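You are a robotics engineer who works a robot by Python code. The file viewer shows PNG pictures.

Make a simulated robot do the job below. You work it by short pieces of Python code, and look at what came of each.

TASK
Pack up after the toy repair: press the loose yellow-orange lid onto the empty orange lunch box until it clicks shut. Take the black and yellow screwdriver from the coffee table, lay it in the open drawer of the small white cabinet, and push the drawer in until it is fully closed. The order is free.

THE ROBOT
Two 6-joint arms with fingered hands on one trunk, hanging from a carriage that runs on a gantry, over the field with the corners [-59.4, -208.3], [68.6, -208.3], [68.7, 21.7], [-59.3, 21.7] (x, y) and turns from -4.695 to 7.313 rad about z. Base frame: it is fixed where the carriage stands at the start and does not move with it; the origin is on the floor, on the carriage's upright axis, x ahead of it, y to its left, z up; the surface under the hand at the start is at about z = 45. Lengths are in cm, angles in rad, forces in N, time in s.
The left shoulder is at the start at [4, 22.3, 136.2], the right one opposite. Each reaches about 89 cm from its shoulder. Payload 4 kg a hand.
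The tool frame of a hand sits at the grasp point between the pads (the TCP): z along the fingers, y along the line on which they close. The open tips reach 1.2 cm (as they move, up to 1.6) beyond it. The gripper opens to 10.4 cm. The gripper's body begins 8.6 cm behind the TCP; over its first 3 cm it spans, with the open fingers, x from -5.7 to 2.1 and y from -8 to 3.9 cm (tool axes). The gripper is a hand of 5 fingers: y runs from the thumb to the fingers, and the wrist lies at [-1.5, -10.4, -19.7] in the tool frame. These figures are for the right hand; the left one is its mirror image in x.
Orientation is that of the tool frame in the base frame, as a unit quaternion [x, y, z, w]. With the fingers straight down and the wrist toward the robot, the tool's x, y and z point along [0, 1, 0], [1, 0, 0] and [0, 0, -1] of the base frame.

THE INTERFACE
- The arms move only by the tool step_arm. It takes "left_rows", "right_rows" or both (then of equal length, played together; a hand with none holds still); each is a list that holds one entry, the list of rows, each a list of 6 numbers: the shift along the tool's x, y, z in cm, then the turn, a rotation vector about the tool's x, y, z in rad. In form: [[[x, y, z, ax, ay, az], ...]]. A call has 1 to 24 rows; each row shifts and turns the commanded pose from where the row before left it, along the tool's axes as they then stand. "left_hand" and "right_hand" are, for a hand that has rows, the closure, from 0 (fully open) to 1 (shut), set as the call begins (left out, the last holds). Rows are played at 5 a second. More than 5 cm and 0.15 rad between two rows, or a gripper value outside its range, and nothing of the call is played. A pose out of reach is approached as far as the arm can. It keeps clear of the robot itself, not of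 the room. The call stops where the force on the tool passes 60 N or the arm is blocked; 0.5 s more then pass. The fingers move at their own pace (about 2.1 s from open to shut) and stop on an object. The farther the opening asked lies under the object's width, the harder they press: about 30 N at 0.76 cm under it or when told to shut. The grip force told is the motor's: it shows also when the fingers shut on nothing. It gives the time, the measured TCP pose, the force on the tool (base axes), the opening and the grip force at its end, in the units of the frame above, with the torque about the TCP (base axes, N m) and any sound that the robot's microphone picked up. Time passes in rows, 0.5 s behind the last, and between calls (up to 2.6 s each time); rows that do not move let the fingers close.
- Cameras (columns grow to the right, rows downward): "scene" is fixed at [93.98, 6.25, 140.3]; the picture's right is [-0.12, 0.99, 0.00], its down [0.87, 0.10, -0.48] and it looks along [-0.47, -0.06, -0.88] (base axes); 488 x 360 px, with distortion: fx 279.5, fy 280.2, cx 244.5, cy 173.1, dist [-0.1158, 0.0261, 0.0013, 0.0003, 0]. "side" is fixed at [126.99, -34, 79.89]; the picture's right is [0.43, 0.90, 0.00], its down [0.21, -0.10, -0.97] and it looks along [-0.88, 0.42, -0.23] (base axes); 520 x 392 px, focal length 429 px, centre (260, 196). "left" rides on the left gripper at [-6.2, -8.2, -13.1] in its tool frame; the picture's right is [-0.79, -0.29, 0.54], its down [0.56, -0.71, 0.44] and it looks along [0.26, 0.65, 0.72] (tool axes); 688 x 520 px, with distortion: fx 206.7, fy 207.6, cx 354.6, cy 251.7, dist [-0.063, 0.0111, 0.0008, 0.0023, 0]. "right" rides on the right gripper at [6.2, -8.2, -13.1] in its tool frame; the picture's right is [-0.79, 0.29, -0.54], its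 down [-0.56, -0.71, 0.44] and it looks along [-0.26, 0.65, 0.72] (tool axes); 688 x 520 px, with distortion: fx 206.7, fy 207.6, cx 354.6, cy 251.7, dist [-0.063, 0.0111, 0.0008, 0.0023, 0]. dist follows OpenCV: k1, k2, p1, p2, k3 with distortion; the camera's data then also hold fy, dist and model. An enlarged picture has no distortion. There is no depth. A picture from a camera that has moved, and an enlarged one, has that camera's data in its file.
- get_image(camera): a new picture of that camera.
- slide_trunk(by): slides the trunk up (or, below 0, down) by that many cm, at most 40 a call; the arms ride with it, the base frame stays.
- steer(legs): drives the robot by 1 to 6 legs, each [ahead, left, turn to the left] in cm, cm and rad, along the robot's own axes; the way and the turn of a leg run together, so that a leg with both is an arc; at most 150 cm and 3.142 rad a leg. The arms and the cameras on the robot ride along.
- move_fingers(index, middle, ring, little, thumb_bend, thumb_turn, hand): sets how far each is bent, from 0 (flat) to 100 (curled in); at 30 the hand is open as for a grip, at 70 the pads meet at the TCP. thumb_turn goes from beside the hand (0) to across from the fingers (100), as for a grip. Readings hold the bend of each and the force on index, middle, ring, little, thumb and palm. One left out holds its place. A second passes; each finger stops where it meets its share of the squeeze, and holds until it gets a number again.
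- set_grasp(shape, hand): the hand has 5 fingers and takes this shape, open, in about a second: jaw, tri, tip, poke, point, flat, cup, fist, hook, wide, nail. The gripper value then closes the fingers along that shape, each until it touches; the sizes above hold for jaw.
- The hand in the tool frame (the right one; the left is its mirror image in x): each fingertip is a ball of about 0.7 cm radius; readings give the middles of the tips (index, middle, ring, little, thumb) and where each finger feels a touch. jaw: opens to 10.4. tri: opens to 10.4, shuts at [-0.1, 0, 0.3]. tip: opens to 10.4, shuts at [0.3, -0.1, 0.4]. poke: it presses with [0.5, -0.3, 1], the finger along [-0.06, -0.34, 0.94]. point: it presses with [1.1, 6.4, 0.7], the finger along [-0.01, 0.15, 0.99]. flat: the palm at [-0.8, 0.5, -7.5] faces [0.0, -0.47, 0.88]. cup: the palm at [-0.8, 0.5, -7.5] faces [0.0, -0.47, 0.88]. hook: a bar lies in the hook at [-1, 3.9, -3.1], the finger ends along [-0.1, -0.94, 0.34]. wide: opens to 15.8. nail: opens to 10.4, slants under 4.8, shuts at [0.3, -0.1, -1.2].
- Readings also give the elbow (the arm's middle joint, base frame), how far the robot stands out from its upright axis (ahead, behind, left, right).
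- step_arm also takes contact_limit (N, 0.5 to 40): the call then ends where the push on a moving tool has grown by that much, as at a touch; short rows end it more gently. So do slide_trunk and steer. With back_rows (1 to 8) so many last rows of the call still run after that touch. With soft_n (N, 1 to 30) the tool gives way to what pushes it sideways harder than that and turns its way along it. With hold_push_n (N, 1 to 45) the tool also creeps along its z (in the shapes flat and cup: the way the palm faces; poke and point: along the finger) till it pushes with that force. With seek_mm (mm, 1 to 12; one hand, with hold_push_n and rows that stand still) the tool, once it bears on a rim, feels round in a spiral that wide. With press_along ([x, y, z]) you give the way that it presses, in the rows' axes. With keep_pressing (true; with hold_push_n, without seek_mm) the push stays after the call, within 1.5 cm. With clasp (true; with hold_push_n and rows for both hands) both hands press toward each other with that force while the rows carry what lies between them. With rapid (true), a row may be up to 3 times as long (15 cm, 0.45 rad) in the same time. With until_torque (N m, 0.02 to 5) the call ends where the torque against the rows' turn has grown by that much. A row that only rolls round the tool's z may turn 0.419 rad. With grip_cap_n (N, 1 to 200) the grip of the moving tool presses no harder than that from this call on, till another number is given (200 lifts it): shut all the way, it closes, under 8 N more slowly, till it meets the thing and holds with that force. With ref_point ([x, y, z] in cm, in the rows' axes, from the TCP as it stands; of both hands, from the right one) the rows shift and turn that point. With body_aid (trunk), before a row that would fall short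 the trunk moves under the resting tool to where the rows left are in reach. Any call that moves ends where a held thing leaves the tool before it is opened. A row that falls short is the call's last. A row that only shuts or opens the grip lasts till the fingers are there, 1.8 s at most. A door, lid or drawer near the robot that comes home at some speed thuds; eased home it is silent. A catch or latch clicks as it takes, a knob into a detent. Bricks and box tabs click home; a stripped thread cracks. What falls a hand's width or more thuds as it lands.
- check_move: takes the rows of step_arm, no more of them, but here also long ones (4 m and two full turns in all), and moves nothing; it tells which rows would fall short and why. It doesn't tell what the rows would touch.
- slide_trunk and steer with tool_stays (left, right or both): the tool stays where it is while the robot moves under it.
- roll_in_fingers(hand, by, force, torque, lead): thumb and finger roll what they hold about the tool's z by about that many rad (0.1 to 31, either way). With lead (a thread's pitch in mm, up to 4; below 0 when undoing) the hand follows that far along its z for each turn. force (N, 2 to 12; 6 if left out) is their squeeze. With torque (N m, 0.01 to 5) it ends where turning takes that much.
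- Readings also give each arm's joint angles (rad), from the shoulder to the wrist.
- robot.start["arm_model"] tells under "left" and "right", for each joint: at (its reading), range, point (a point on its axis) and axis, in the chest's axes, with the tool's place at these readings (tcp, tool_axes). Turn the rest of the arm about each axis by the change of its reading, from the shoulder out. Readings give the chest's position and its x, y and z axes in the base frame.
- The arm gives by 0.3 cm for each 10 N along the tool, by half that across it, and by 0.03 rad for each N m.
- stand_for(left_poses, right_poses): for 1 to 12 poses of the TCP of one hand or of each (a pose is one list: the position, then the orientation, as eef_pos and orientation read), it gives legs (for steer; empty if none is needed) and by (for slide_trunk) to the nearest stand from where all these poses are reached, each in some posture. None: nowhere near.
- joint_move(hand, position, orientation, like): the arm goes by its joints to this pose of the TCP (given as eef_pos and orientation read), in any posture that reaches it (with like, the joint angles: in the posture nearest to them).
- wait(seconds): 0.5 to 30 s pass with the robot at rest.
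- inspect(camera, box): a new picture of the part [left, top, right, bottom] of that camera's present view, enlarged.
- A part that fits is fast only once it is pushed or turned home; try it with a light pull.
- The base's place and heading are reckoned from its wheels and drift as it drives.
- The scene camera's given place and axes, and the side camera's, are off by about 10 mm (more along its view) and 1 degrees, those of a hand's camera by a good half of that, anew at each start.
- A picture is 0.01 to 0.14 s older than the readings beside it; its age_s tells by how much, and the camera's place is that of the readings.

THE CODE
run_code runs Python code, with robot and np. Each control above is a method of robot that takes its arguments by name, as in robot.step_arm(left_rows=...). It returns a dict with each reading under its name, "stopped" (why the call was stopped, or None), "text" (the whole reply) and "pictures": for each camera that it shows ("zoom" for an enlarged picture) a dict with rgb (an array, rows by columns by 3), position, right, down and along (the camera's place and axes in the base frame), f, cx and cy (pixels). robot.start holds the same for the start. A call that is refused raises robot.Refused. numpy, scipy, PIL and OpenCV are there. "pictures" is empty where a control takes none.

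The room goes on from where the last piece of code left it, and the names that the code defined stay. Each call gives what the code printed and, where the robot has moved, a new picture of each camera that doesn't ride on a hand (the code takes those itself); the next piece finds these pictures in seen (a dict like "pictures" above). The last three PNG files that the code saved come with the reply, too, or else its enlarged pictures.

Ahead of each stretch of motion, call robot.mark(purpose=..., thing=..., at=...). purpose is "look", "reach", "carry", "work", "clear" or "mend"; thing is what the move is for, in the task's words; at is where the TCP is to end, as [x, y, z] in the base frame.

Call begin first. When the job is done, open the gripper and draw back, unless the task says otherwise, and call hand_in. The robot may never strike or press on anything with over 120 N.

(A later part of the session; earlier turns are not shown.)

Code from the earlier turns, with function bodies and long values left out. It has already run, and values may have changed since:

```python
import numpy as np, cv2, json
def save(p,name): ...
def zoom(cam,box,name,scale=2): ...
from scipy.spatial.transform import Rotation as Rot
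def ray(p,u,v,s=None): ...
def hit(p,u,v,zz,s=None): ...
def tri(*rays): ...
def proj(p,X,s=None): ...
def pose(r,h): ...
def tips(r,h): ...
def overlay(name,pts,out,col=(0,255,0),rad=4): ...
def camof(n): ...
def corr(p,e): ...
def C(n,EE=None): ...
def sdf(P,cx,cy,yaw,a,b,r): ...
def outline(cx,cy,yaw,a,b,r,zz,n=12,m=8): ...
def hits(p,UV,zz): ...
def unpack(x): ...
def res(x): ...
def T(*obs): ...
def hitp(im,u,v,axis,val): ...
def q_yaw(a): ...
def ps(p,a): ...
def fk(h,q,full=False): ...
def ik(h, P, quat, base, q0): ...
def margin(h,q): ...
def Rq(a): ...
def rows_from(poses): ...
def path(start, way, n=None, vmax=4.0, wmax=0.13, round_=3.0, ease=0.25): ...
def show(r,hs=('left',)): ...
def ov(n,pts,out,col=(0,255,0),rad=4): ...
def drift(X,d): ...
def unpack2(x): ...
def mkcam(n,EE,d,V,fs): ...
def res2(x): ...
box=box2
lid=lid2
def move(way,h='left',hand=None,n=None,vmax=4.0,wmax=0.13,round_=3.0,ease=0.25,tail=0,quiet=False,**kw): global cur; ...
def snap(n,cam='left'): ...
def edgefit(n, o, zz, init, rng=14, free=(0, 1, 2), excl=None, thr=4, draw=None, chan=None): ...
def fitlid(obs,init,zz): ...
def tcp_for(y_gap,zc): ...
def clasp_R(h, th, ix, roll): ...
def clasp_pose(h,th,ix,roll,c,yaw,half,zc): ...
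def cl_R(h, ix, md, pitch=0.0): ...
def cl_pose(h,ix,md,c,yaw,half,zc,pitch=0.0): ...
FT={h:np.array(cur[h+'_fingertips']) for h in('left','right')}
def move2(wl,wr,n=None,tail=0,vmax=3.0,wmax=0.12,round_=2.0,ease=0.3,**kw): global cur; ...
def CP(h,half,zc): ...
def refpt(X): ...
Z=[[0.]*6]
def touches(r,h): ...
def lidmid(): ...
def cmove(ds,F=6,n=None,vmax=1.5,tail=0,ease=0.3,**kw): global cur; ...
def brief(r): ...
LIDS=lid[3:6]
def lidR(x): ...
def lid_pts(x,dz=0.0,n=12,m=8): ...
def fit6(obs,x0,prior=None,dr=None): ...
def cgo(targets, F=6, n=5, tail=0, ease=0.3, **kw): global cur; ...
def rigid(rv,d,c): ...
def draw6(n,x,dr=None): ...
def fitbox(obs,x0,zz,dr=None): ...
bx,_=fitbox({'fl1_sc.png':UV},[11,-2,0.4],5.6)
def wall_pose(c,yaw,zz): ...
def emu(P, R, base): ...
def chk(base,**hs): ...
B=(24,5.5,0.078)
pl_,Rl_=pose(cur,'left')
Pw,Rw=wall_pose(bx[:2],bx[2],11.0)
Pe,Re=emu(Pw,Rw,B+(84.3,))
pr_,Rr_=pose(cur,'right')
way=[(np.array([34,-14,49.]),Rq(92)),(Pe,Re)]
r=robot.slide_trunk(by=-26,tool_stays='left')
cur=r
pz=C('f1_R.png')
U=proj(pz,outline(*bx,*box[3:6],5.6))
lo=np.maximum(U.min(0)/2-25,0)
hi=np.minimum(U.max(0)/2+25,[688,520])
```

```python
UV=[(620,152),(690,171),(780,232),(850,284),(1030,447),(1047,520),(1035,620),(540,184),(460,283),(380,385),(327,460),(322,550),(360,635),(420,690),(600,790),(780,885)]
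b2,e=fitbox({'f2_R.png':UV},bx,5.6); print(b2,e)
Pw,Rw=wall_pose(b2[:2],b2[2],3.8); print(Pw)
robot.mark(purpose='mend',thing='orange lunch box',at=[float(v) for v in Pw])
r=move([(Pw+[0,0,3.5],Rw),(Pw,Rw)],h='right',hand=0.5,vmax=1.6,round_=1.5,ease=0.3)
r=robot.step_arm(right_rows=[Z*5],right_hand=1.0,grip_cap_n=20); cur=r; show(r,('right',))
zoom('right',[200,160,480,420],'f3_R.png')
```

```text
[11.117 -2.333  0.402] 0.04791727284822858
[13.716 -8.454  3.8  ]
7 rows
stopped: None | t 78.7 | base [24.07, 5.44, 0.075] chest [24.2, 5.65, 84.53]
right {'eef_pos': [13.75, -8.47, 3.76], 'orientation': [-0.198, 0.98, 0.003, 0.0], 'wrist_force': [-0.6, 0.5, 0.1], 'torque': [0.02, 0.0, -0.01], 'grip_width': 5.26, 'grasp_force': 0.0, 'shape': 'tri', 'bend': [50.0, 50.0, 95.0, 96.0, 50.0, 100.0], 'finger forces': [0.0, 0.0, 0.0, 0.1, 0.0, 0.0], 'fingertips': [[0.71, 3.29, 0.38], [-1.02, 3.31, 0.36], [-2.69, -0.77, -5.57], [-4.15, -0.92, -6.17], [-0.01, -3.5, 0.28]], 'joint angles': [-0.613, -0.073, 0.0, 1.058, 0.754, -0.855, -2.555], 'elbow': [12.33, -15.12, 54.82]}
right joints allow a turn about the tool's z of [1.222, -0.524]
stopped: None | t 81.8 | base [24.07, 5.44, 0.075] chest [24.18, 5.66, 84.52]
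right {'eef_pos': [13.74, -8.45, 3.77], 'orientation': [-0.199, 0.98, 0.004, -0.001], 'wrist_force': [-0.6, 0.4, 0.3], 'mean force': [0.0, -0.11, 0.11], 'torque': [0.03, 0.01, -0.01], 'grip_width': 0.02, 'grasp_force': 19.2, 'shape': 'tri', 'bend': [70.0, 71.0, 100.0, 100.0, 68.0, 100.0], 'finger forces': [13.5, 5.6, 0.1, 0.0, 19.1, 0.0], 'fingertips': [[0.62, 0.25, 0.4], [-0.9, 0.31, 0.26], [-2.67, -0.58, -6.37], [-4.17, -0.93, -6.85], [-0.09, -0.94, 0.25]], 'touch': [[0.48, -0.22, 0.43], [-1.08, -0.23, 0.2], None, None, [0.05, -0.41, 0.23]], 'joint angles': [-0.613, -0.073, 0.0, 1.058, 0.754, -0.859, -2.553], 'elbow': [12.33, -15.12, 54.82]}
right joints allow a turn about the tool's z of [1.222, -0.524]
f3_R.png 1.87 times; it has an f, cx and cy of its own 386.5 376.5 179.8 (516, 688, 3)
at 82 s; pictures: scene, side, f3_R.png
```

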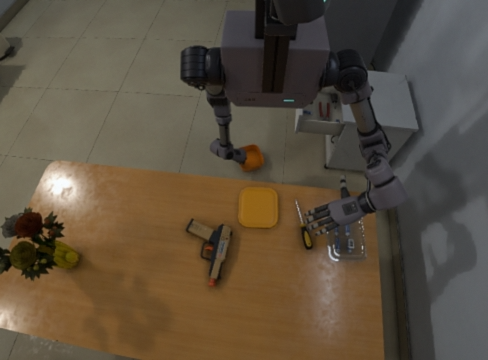

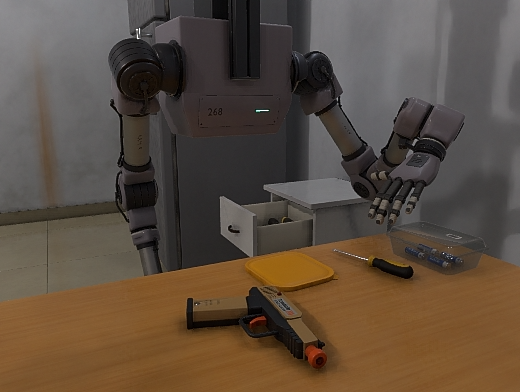

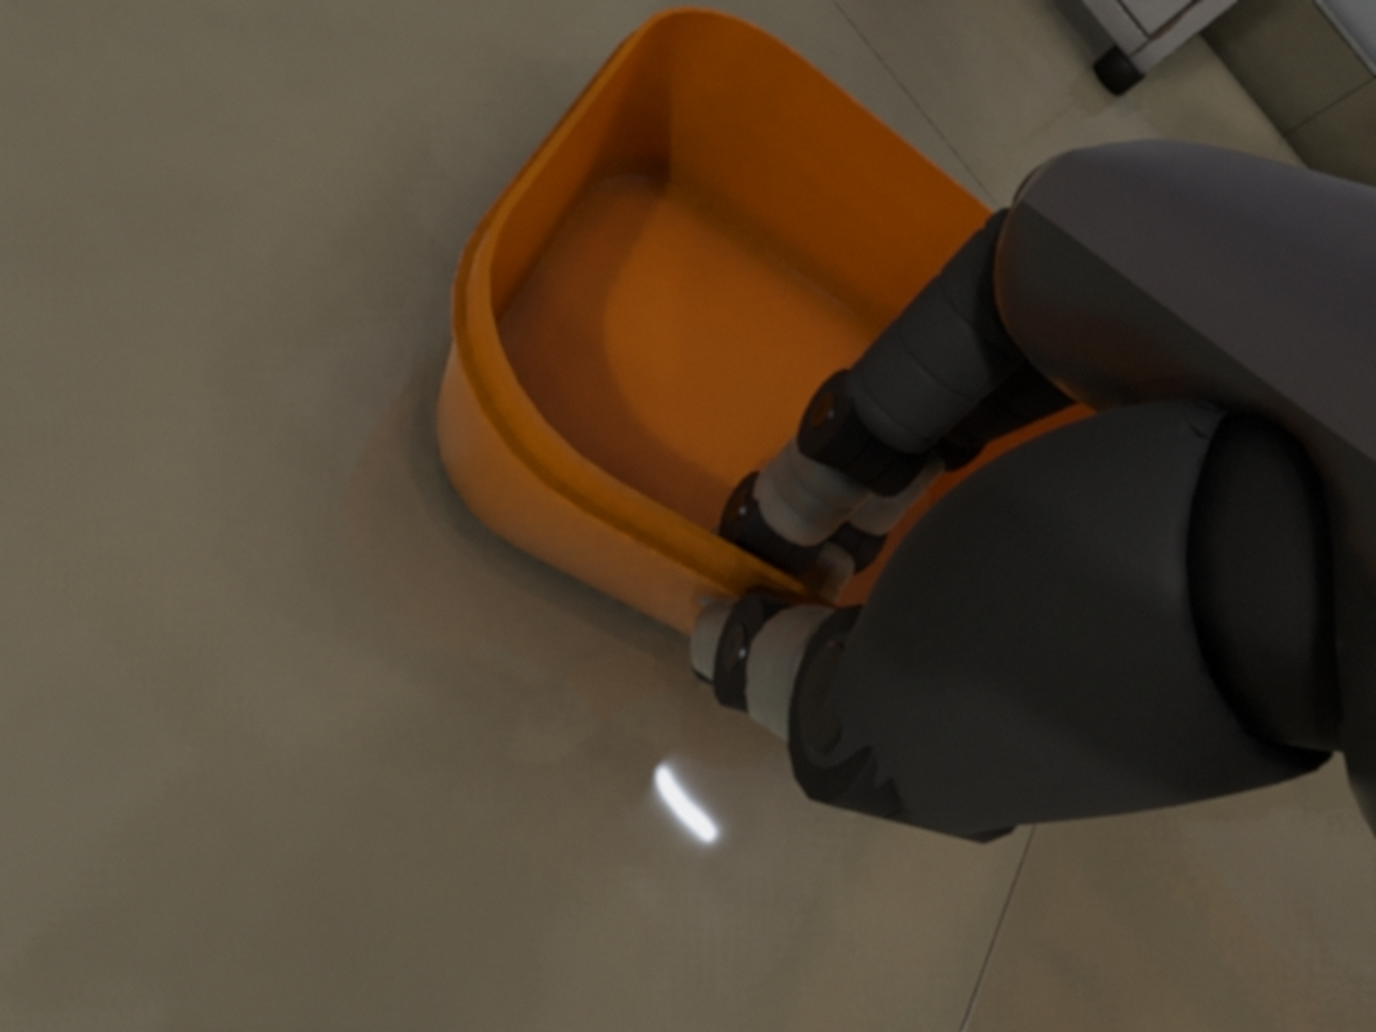

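```python
robot.mark(purpose='mend',thing='orange lunch box',at=[13.7,-8.5,23.3])
r=robot.slide_trunk(by=19.5,tool_stays='left'); cur=r; show(r,('left','right'))
zoom('right',[200,140,480,420],'f4_R.png')
zoom('scene',[220,118,285,170],'f4_sc.png')
```

```text
stopped: None | t 85.4 | base [24.07, 5.44, 0.075] chest [24.18, 5.78, 103.74]
left {'eef_pos': [60.44, 29.49, 54.08], 'orientation': [0.988, 0.147, -0.014, 0.05], 'wrist_force': [0.2, -0.7, 0.3], 'torque': [0.02, 0.01, 0.01], 'grip_width': 15.49, 'grasp_force': 0.1, 'shape': 'fingers', 'bend': [15.0, 15.0, 15.0, 2.0, 0.0, 14.0], 'finger forces': [0.0, 0.0, 0.0, 0.0, 0.1, 0.0], 'fingertips': [[-1.26, 7.89, -0.85], [0.95, 8.43, -0.29], [3.3, 8.04, -0.87], [5.89, 7.32, -3.35], [-10.25, -5.29, -6.76]], 'joint angles': [-0.045, 0.255, 0.0, 1.922, 0.979, -1.616, -1.121], 'elbow': [27.43, 36.88, 70.3]}
right {'eef_pos': [13.74, -8.38, 23.24], 'orientation': [-0.199, 0.98, 0.002, 0.0], 'wrist_force': [0.2, 0.4, -0.1], 'torque': [-0.06, -0.02, -0.04], 'grip_width': 0.02, 'grasp_force': 19.6, 'shape': 'tri', 'bend': [70.0, 71.0, 100.0, 100.0, 69.0, 100.0], 'finger forces': [12.6, 5.9, 0.1, 0.0, 18.6, 0.0], 'fingertips': [[0.62, 0.25, 0.4], [-0.99, 0.37, 0.34], [-2.72, -0.38, -6.57], [-4.32, -0.64, -7.16], [-0.08, -0.91, 0.33]], 'touch': [[0.52, -0.19, 0.32], [-0.98, -0.07, 0.22], None, None, [-0.06, -0.4, 0.32]], 'joint angles': [-0.621, -0.075, 0.0, 1.072, 0.747, -0.86, -2.546], 'elbow': [12.08, -15.21, 74.16]}
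f4_R.png 1.73 times; it has an f, cx and cy of its own 358.4 374.2 204.2 (516, 688, 3)
f4_sc.png 6.87 times; it has an f, cx and cy of its own 1920.7 188.2 380.8 (360, 488, 3)
at 85 s; pictures: scene, side, f4_R.png, f4_sc.png
```

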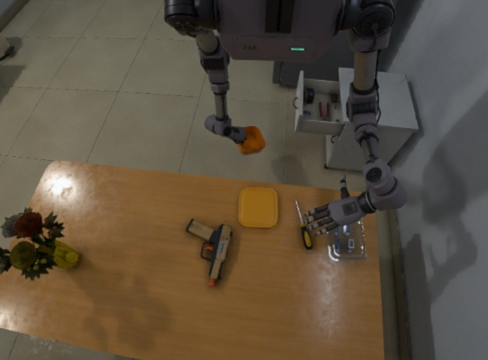

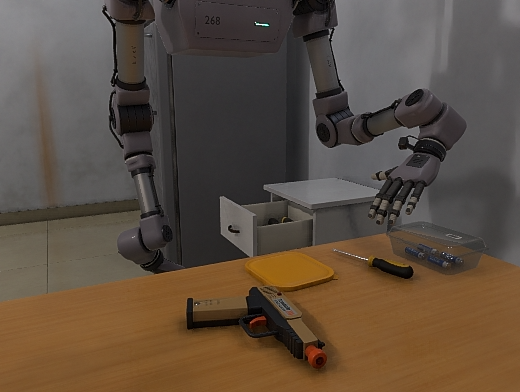

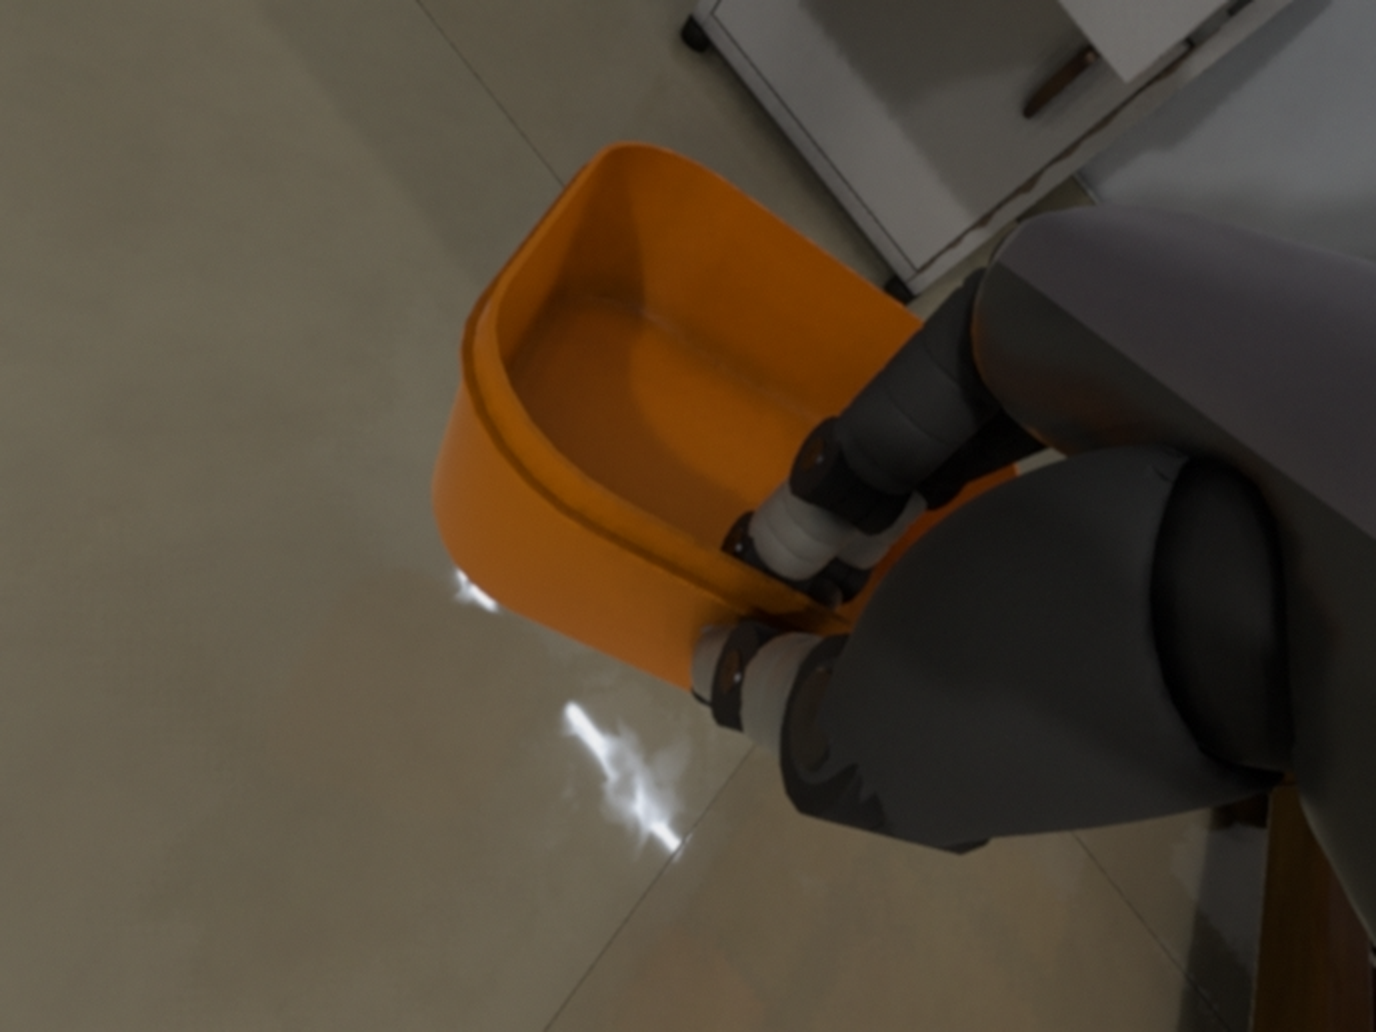

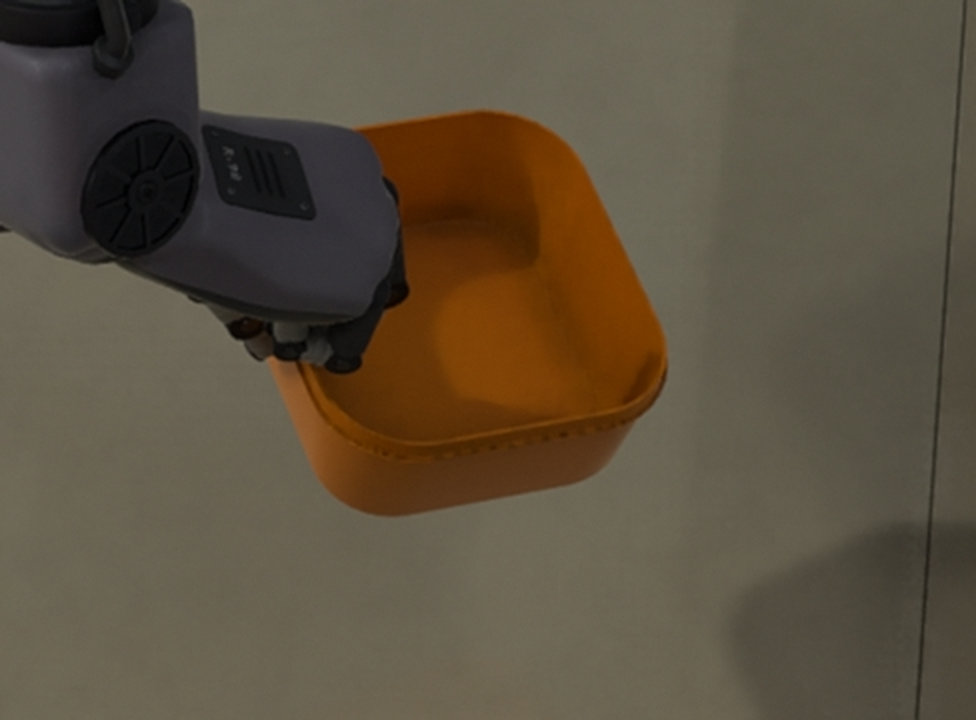

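```python
def fitbox6(obs,x0):
    global LIDS
    keep_=LIDS; LIDS=box[3:6]
    try: return fit6(obs,x0)
    finally: LIDS=keep_
obs={('f4_R.png',0):[(630,142),(700,168),(800,232),(910,313),(590,160),(530,237),(482,310),(485,365),(530,450),(620,515),(750,583)],
('f4_sc.png',0):[(380,124),(480,110),(550,128),(590,188),(650,310),(664,370),(635,405),(530,428),(420,444),(350,425),(310,380)]}
xb,sg,e=fitbox6(obs,np.array([11.3,-2.3,23.5,-0.2,0,0.4])); print(xb,sg,e)
pr_,Rr_=pose(cur,'right'); Rb=lidR(xb)
relR=Rr_.inv()*Rb; relP=Rr_.inv().apply(xb[:3]-pr_); print(relP,Rb.as_euler('xyz'))
def hand_for_box(c,yaw,f=1.0):
    Rbox=Rot.from_euler('z',yaw); R=Rbox*relR.inv(); return np.array(c)-R.apply(relP),R
BT=[75.5,9.6]
way=[(np.array([24,-12,38.]),Rq(108)),hand_for_box([36,-3,56.5],0.15),hand_for_box([56,2,57.5],0.1),hand_for_box([73,9,56.5],0.08),hand_for_box(BT+[53.5],0.08)]
pp=path(pose(cur,'right'),way,vmax=4.7,round_=7,ease=0.2); print(len(pp))
print(robot.check_move(right_rows=[rows_from(pp[:25])])['text'])
print(robot.check_move(right_rows=[rows_from([pose(cur,'right')]+way+[hand_for_box(BT+[50.3],0.08)])])['text'])
for P_,R_ in pp:
    c=P_+R_.apply(relP); O=c+(R_*relR).apply(outline(0,0,0,14,13,3,-5.6)); print(P_,'box x max %.1f y max %.1f z min %.1f'%(O[:,0].max(),O[:,1].max(),O[:,2].min()))
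```

```text
[10.486 -2.303 23.316 -0.199 -0.02   0.457] [0.08  0.044 0.101 0.008 0.005 0.015] 1.4770059585843012
[ 0.626  6.866 -0.05 ] [-0.199 -0.02   0.457]
23
every row is in reach
right fingertips at the last pose, as now bent (base frame): [[75.5, 3.3, 51.8], [77.1, 3.5, 51.9], [79.1, 1.4, 58.5], [80.7, 1.1, 58.9], [76.2, 2.2, 51.7]]
every row is in reach
right fingertips at the last pose, as now bent (base frame): [[75.5, 3.2, 48.6], [77.1, 3.5, 48.7], [79.1, 1.4, 55.3], [80.7, 1.0, 55.7], [76.2, 2.2, 48.5]]
[13.74 -8.38 23.24] box x max 19.1 y max 4.6 z min 16.5
[14.045 -8.488 23.679] box x max 19.5 y max 4.5 z min 16.9
[14.947 -8.806 24.976] box x max 20.4 y max 4.1 z min 18.2
[16.445 -9.335 27.132] box x max 21.9 y max 3.6 z min 20.3
[ 18.541 -10.074  30.147] box x max 24.1 y max 2.9 z min 23.3
[ 21.128 -10.95   33.857] box x max 26.8 y max 2.0 z min 27.1
[ 23.823 -11.447  37.607] box x max 29.5 y max 1.6 z min 31.0
[ 26.599 -11.457  41.326] box x max 32.4 y max 1.7 z min 35.0
[ 29.447 -11.024  45.016] box x max 35.4 y max 2.3 z min 39.2
[ 32.308 -10.511  48.702] box x max 38.3 y max 3.0 z min 43.5
[35.328 -9.939 52.058] box x max 41.5 y max 3.7 z min 47.4
[38.903 -9.159 54.281] box x max 45.1 y max 4.5 z min 50.0
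[43.049 -8.165 55.332] box x max 49.3 y max 5.5 z min 51.2
[47.584 -7.026 55.586] box x max 53.9 y max 6.6 z min 51.4
[52.123 -5.863 55.802] box x max 58.5 y max 7.7 z min 51.6
[56.601 -4.517 55.881] box x max 63.0 y max 9.1 z min 51.7
[61.006 -2.95  55.794] box x max 67.4 y max 10.6 z min 51.6
[65.346 -1.188 55.56 ] box x max 71.8 y max 12.3 z min 51.4
[69.534  0.523 55.164] box x max 76.0 y max 14.0 z min 51.0
[72.636  1.682 54.156] box x max 79.1 y max 15.2 z min 50.0
[74.68   2.374 53.025] box x max 81.2 y max 15.9 z min 48.9
[75.882  2.772 52.299] box x max 82.4 y max 16.3 z min 48.1
[76.277  2.903 52.06 ] box x max 82.8 y max 16.4 z min 47.9
at 85 s; pictures: scene, side
```

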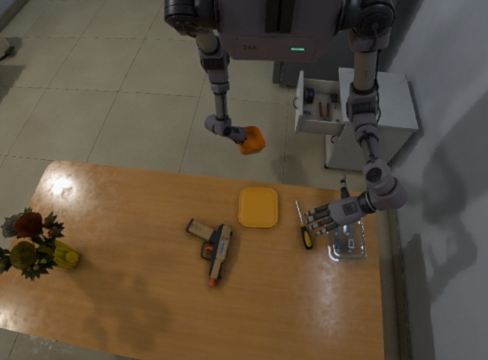

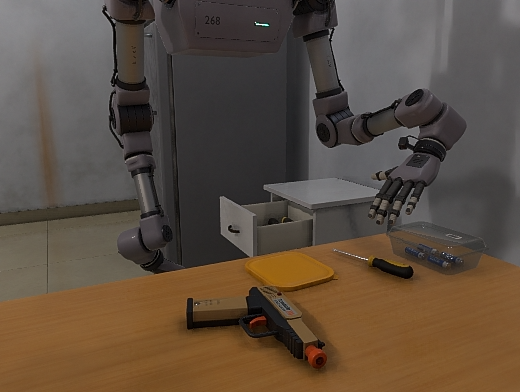

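```python
way[-1]=hand_for_box(BT+[52.3],0.08)
robot.mark(purpose='mend',thing='orange lunch box',at=[float(v) for v in hand_for_box(BT+[50.5],0.08)[0]])
r=move(way,h='right',vmax=4.6,round_=7,ease=0.2)
zoom('scene',[220,215,310,305],'p1_sc.png')
zoom('side',[290,215,470,345],'p1_sd.png')
```

```text
23 rows
stopped: None | t 90.3 | base [24.07, 5.44, 0.075] chest [24.17, 5.78, 103.74]
right {'eef_pos': [76.36, 3.0, 50.93], 'orientation': [-0.014, 0.995, 0.102, -0.017], 'wrist_force': [0.4, 0.6, 0.3], 'torque': [-0.01, 0.01, 0.0], 'grip_width': 0.02, 'grasp_force': 20.1, 'shape': 'tri', 'bend': [70.0, 71.0, 100.0, 100.0, 69.0, 100.0], 'finger forces': [12.2, 5.8, 0.0, 0.0, 18.1, 0.1], 'fingertips': [[0.62, 0.25, 0.4], [-0.99, 0.37, 0.34], [-2.72, -0.38, -6.57], [-4.32, -0.64, -7.16], [-0.06, -0.8, 0.21]], 'touch': [[0.54, -0.2, 0.32], [-0.89, -0.11, 0.21], None, None, [0.01, -0.28, 0.3]], 'joint angles': [0.457, -0.113, 0.0, 1.157, 0.745, -1.555, -1.454], 'elbow': [46.85, -11.28, 74.43]}
right joints allow a turn about the tool's z of [0.524, -0.698]
p1_sc.png 3.84 times; it has an f, cx and cy of its own 1073.5 162.6 -161.3 (360, 488, 3)
p1_sd.png 2.89 times; it has an f, cx and cy of its own 1238.7 -86.7 -46.7 (392, 520, 3)
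at 90 s; pictures: scene, side, p1_sc.png, p1_sd.png
```

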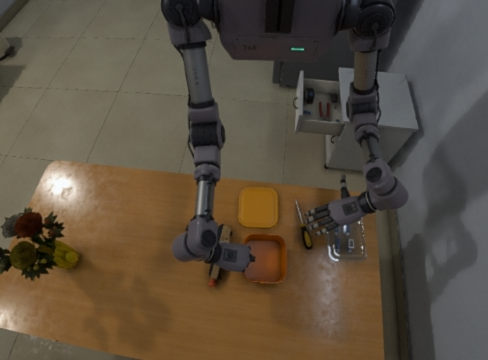

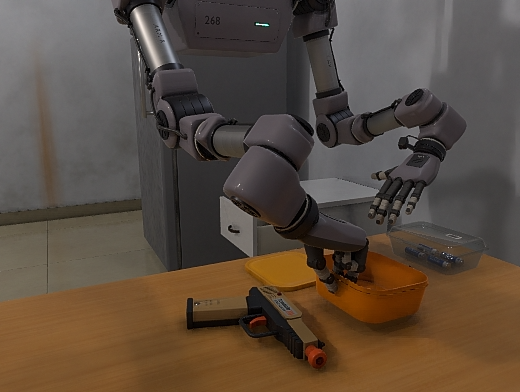

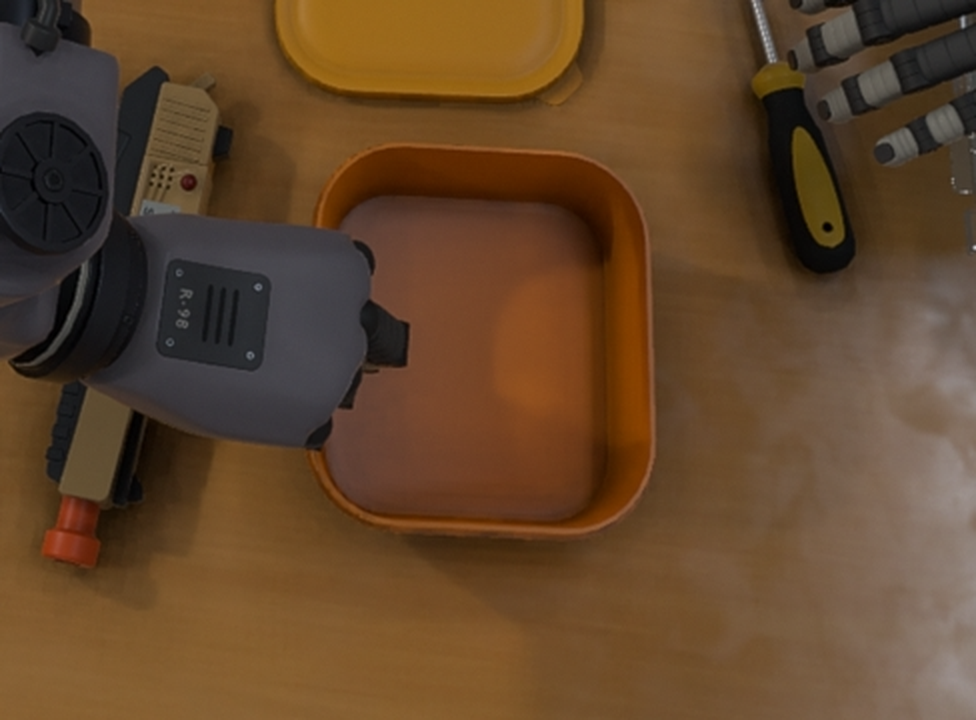

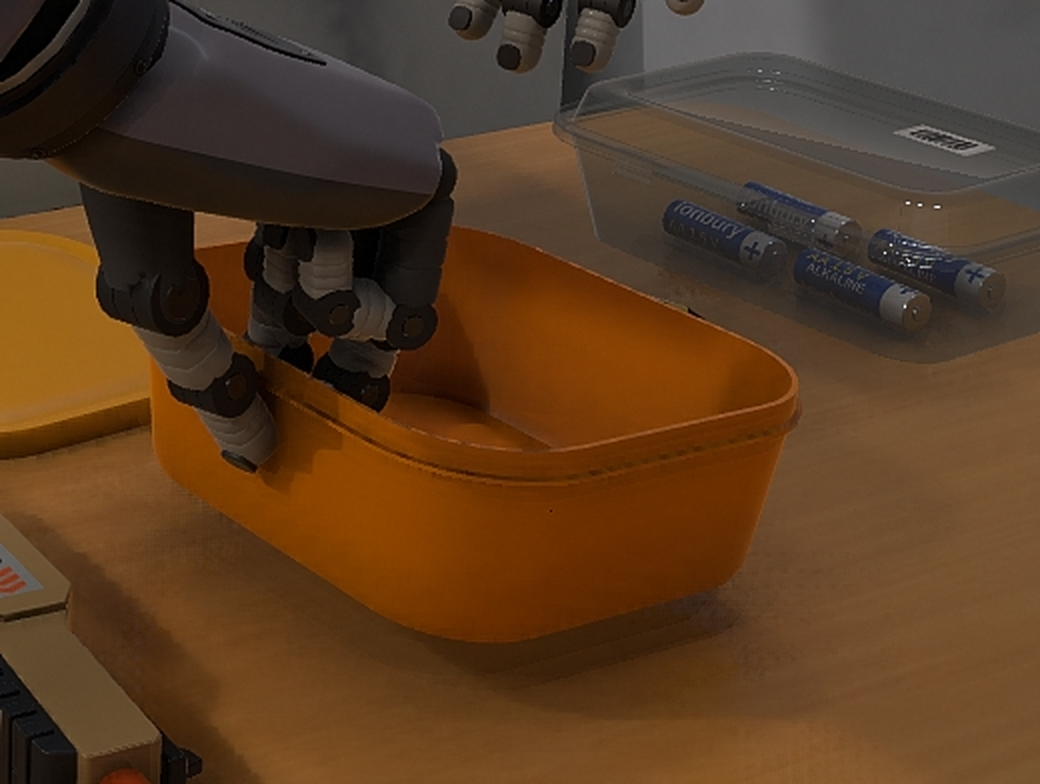

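```python
pr_,Rr_=pose(cur,'right')
robot.mark(purpose='mend',thing='orange lunch box',at=[float(v) for v in pr_+[0,0,-1.8]])
r=move([(pr_+[0,0,-2.3],Rr_)],h='right',n=6,ease=0.2,contact_limit=2)
zoom('side',[290,215,470,345],'p2_sd.png')
```

```text
6 rows
stopped: stopped in row 6 (right hand): the force on the tool changed by as much as was asked; the commanded pose now lies on the row's line, as far along as the tool got | t 92.3 | base [24.07, 5.44, 0.075] chest [24.17, 5.79, 103.74]
right {'eef_pos': [76.31, 3.07, 48.78], 'orientation': [-0.015, 0.995, 0.1, -0.015], 'wrist_force': [0.3, 0.9, 0.5], 'torque': [0.0, 0.0, 0.0], 'grip_width': 0.02, 'grasp_force': 20.0, 'shape': 'tri', 'bend': [70.0, 71.0, 100.0, 100.0, 69.0, 100.0], 'finger forces': [11.9, 6.2, 0.0, 0.0, 18.0, 0.0], 'fingertips': [[0.62, 0.25, 0.4], [-0.99, 0.37, 0.34], [-2.72, -0.38, -6.57], [-4.32, -0.64, -7.16], [-0.06, -0.8, 0.21]], 'touch': [[0.5, -0.19, 0.32], [-1.0, -0.16, 0.28], None, None, [-0.06, -0.28, 0.28]], 'joint angles': [0.475, -0.11, 0.0, 1.059, 0.749, -1.494, -1.511], 'elbow': [47.76, -11.45, 74.9]}
right joints allow a turn about the tool's z of [0.698, -0.524]
stopped in row 6 (right hand) the force on the tool changed by as much as was asked; the commanded pose now lies on the row's line, as far along as the tool got
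p2_sd.png 2.89 times; it has an f, cx and cy of its own 1238.7 -86.7 -46.7 (392, 520, 3)
at 92 s; pictures: scene, side, p2_sd.png
```

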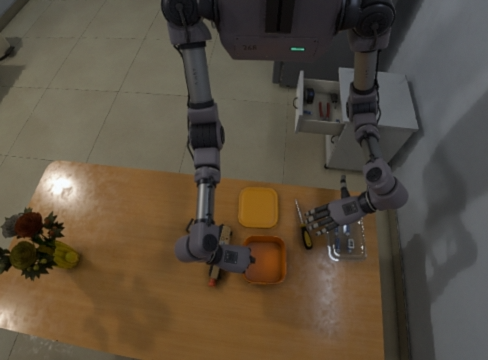

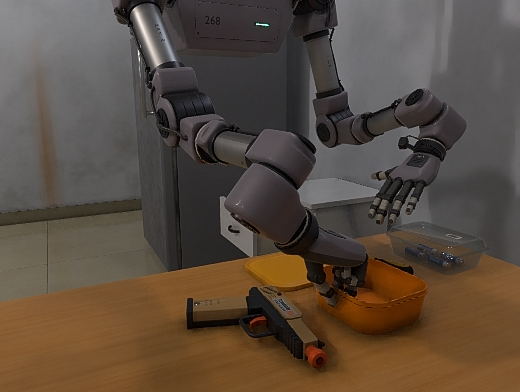

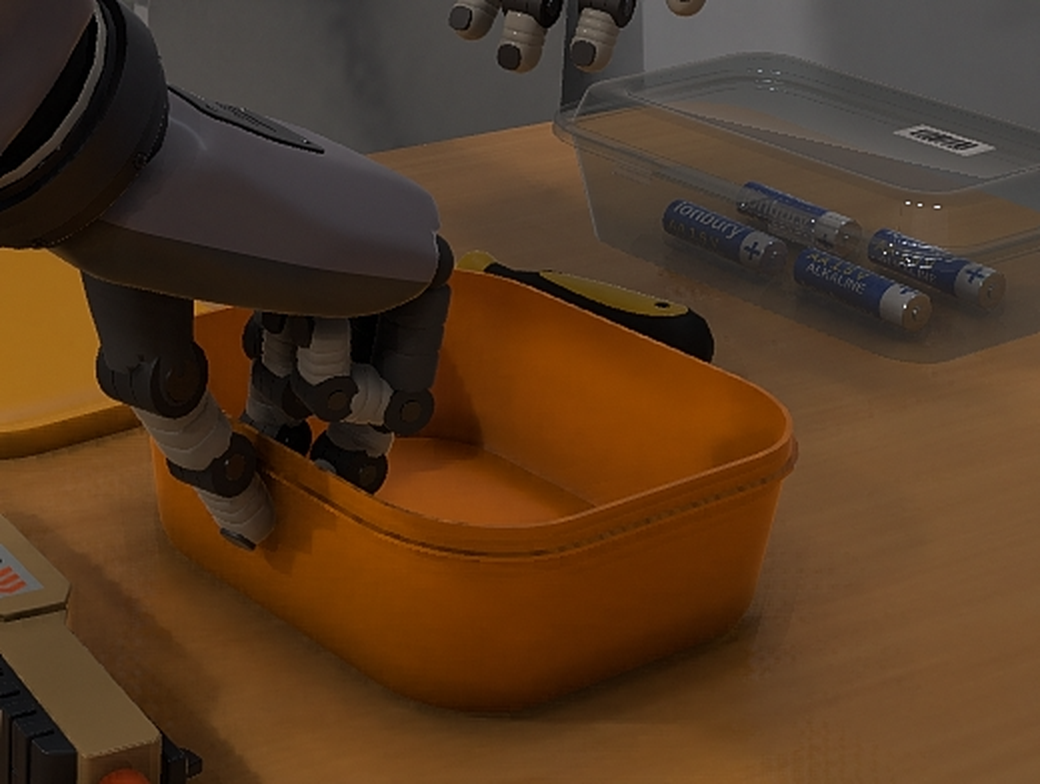

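```python
LC=[56.53-0.83,5.75-0.05]; LY=0.06
Ppre,Rpre=CP('right',9.0,51.0); print(Ppre)
pr_,Rr_=pose(cur,'right')
robot.mark(purpose='clear',thing='orange lunch box',at=[float(v) for v in Ppre])
r=robot.step_arm(right_rows=[Z*2],right_hand=0.68); cur=r
way=[(pr_+[0,-0.3,5.5],Rr_),(np.array([64,-6,54.5]),Rpre),(Ppre,Rpre)]
print(robot.check_move(right_rows=[rows_from(path(pose(cur,'right'),way,vmax=3.2,round_=2.5))])['text'])
print(cur['right_grip_width'],cur['right_finger forces'])
if cur['right_grip_width']>2.2:
    r=move(way,h='right',vmax=3.2,round_=2.5)
    r=robot.move_fingers(hand='right',index=15,middle=15,ring=15,little=5,thumb_bend=10,thumb_turn=10); cur=r; show(r,('right',))
zoom('scene',[232,180,292,235],'q1_sc.png')
zoom('scene',[235,230,300,292],'q2_sc.png')
zoom('side',[235,225,440,345],'q1_sd.png')
```

```text
[ 55.043 -11.179  49.096]
every row is in reach
right fingertips at the last pose, as now bent (base frame): [[54.7, -8.6, 49.0], [56.5, -9.1, 49.2], [56.4, -13.2, 54.8], [57.8, -13.8, 55.6], [54.6, -13.5, 48.4]]
3.44 [0.1, 0.0, 0.0, 0.1, 0.0, 0.0]
14 rows
stopped: None | t 97.4 | base [24.07, 5.44, 0.075] chest [24.17, 5.78, 103.74]
right {'eef_pos': [54.94, -11.24, 49.06], 'orientation': [0.095, 0.989, 0.076, 0.086], 'wrist_force': [0.1, 0.0, 0.0], 'torque': [0.02, 0.02, 0.01], 'grip_width': 3.41, 'grasp_force': 0.0, 'shape': 'tri', 'bend': [57.0, 58.0, 95.0, 96.0, 56.0, 100.0], 'finger forces': [0.1, 0.0, 0.0, 0.0, 0.1, 0.0], 'fingertips': [[0.79, 2.45, 0.44], [-1.02, 2.34, 0.4], [-2.55, -0.71, -5.46], [-4.16, -0.95, -6.2], [0.0, -2.39, 0.34]], 'joint angles': [-0.429, 0.223, 0.0, 2.073, 0.939, -1.236, -1.358], 'elbow': [19.34, -24.56, 72.11]}
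right joints allow a turn about the tool's z of [1.047, -1.047]
stopped: None | t 98.7 | base [24.07, 5.44, 0.075] chest [24.17, 5.78, 103.74]
right {'eef_pos': [54.96, -11.22, 49.08], 'orientation': [0.095, 0.989, 0.076, 0.086], 'wrist_force': [-0.3, 0.6, 0.2], 'mean force': [0.28, 0.06, -0.04], 'torque': [-0.02, 0.0, 0.0], 'grip_width': 12.98, 'grasp_force': 0.0, 'shape': 'fingers', 'bend': [26.0, 25.0, 82.0, 84.0, 14.0, 70.0], 'finger forces': [0.0, 0.0, 0.0, 0.0, 0.0, 0.1], 'fingertips': [[1.21, 6.66, -0.28], [-0.91, 6.7, 0.26], [-2.61, -0.06, -3.38], [-4.32, -0.4, -4.35], [4.11, -7.44, -1.15]], 'joint angles': [-0.429, 0.222, 0.0, 2.073, 0.939, -1.236, -1.358], 'elbow': [19.43, -24.6, 72.12]}
q1_sc.png 6.50 times; it has an f, cx and cy of its own 1816.0 129.0 -44.8 (360, 488, 3)
q2_sc.png 5.58 times; it has an f, cx and cy of its own 1560.8 112.3 -318.6 (360, 488, 3)
q1_sd.png 2.54 times; it has an f, cx and cy of its own 1087.7 63.4 -29.8 (392, 520, 3)
at 99 s; pictures: scene, side, q1_sc.png, q2_sc.png, q1_sd.png
```

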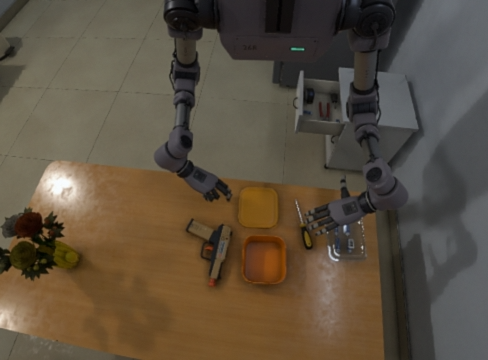

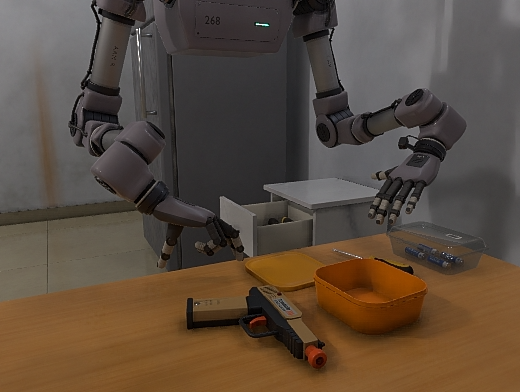

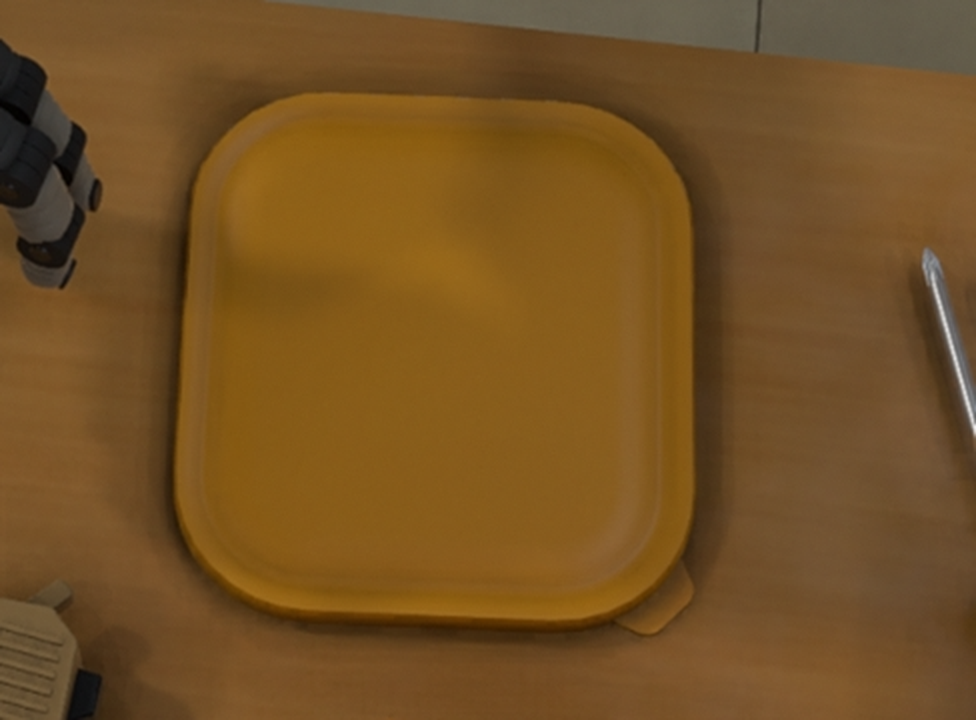

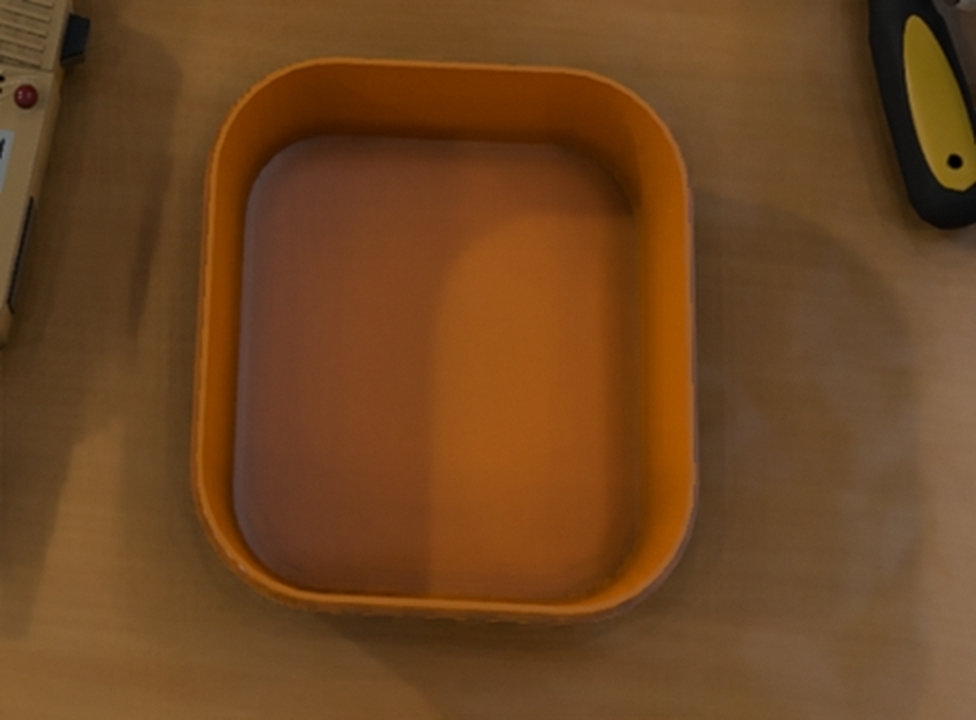

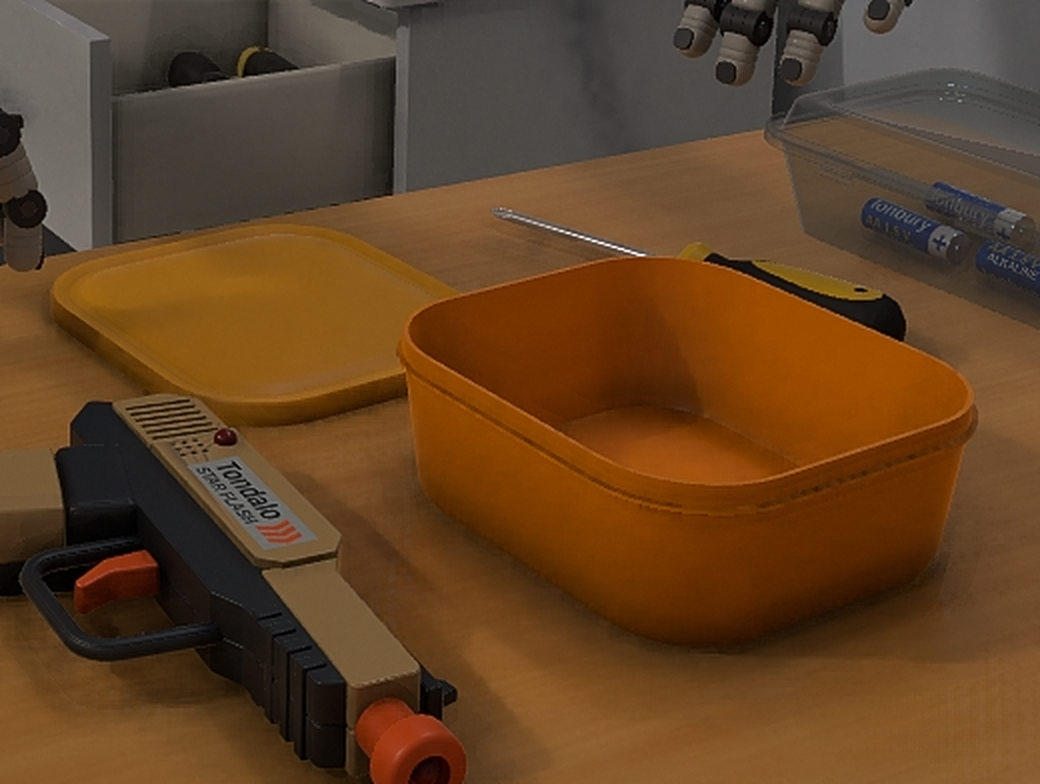

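```python
lp,e=fitlid({'q1_sc.png':[(330,92),(450,96),(570,102),(650,139),(691,220),(693,350),(693,490),(670,568),(570,620),(450,617),(320,611),(230,580),(176,480),(183,330),(190,210),(230,130)],
 'q1_sd.png':[(110,255),(200,231),(280,223),(370,247),(440,279),(52,295),(130,355),(280,400),(370,380)]},np.r_[56.5,5.7,0.06,lid[3:]],45.95); print('lid',lp,e)
bp,e=fitbox({'q2_sc.png':[(330,57),(450,62),(570,67),(650,107),(687,200),(691,350),(694,470),(675,560),(570,612),(450,607),(320,600),(235,563),(197,460),(204,330),(211,180),(245,97)],
 'q1_sd.png':[(450,296),(560,272),(640,256),(720,268),(850,320),(950,366),(974,400),(920,435),(820,466),(720,488),(620,474),(500,403),(420,354),(407,330)]},[75.5,9.6,0.08],50.6); print('box',bp,e)
LY=lp[2]; LC=list(lp[:2]-0.85*np.array([np.cos(LY),np.sin(LY)]))
Pl,Rl=CP('left',8.9,48.0)
robot.mark(purpose='reach',thing='yellow-orange lid',at=[float(v) for v in CP('left',8.0,45.8)[0]])
p0,R0=pose(cur,'left')
r=move([(Pl+[0.5,1.0,4.5],Rl),(Pl,Rl)],vmax=2.2,round_=2)
print(cur['right_fingertips'],cur['right_bend'])
TT=np.r_[tips(cur,'left'),tips(cur,'right')]
zoom('scene',[205,175,315,235],'q3_sc.png'); ov('q3_sc.png',TT,'q3_sc.png')
zoom('side',[210,215,370,300],'q3_sd.png'); ov('q3_sd.png',TT,'q3_sd.png')
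```

```text
lid [56.563  5.824  0.075] 0.03894107913567613
box [75.824  9.534  0.072] 0.07566861725244334
9 rows
stopped: None | t 101.0 | base [24.07, 5.44, 0.075] chest [24.17, 5.78, 103.74]
left {'eef_pos': [53.08, 22.43, 46.22], 'orientation': [0.982, 0.146, 0.099, 0.073], 'wrist_force': [0.4, 0.3, 0.3], 'torque': [0.0, -0.02, 0.01], 'grip_width': 15.49, 'grasp_force': 0.0, 'shape': 'fingers', 'bend': [15.0, 15.0, 15.0, 3.0, 0.0, 14.0], 'finger forces': [0.0, 0.1, 0.1, 0.1, 0.1, 0.1], 'fingertips': [[-1.26, 7.89, -0.85], [0.95, 8.43, -0.29], [3.3, 8.04, -0.87], [5.9, 7.23, -3.18], [-10.25, -5.29, -6.76]], 'joint angles': [-0.375, 0.03, 0.0, 1.962, 0.817, -1.285, -1.511], 'elbow': [16.71, 28.28, 70.59]}
left joints allow a turn about the tool's z of [1.222, -0.873]
[[1.29, 7.92, -0.77], [-1.02, 8.41, -0.39], [-3.02, 4.73, -0.81], [-5.19, 4.07, -2.47], [10.42, -4.87, -7.42]] [15.0, 15.0, 41.0, 46.0, 11.0, 10.0]
q3_sc.png 4.39 times; it has an f, cx and cy of its own 1227.1 174.6 38.3 (360, 488, 3)
q3_sd.png 3.25 times; it has an f, cx and cy of its own 1393.6 162.5 -3.9 (392, 520, 3)
at 101 s; pictures: scene, side, q3_sc.png, q3_sd.png
```

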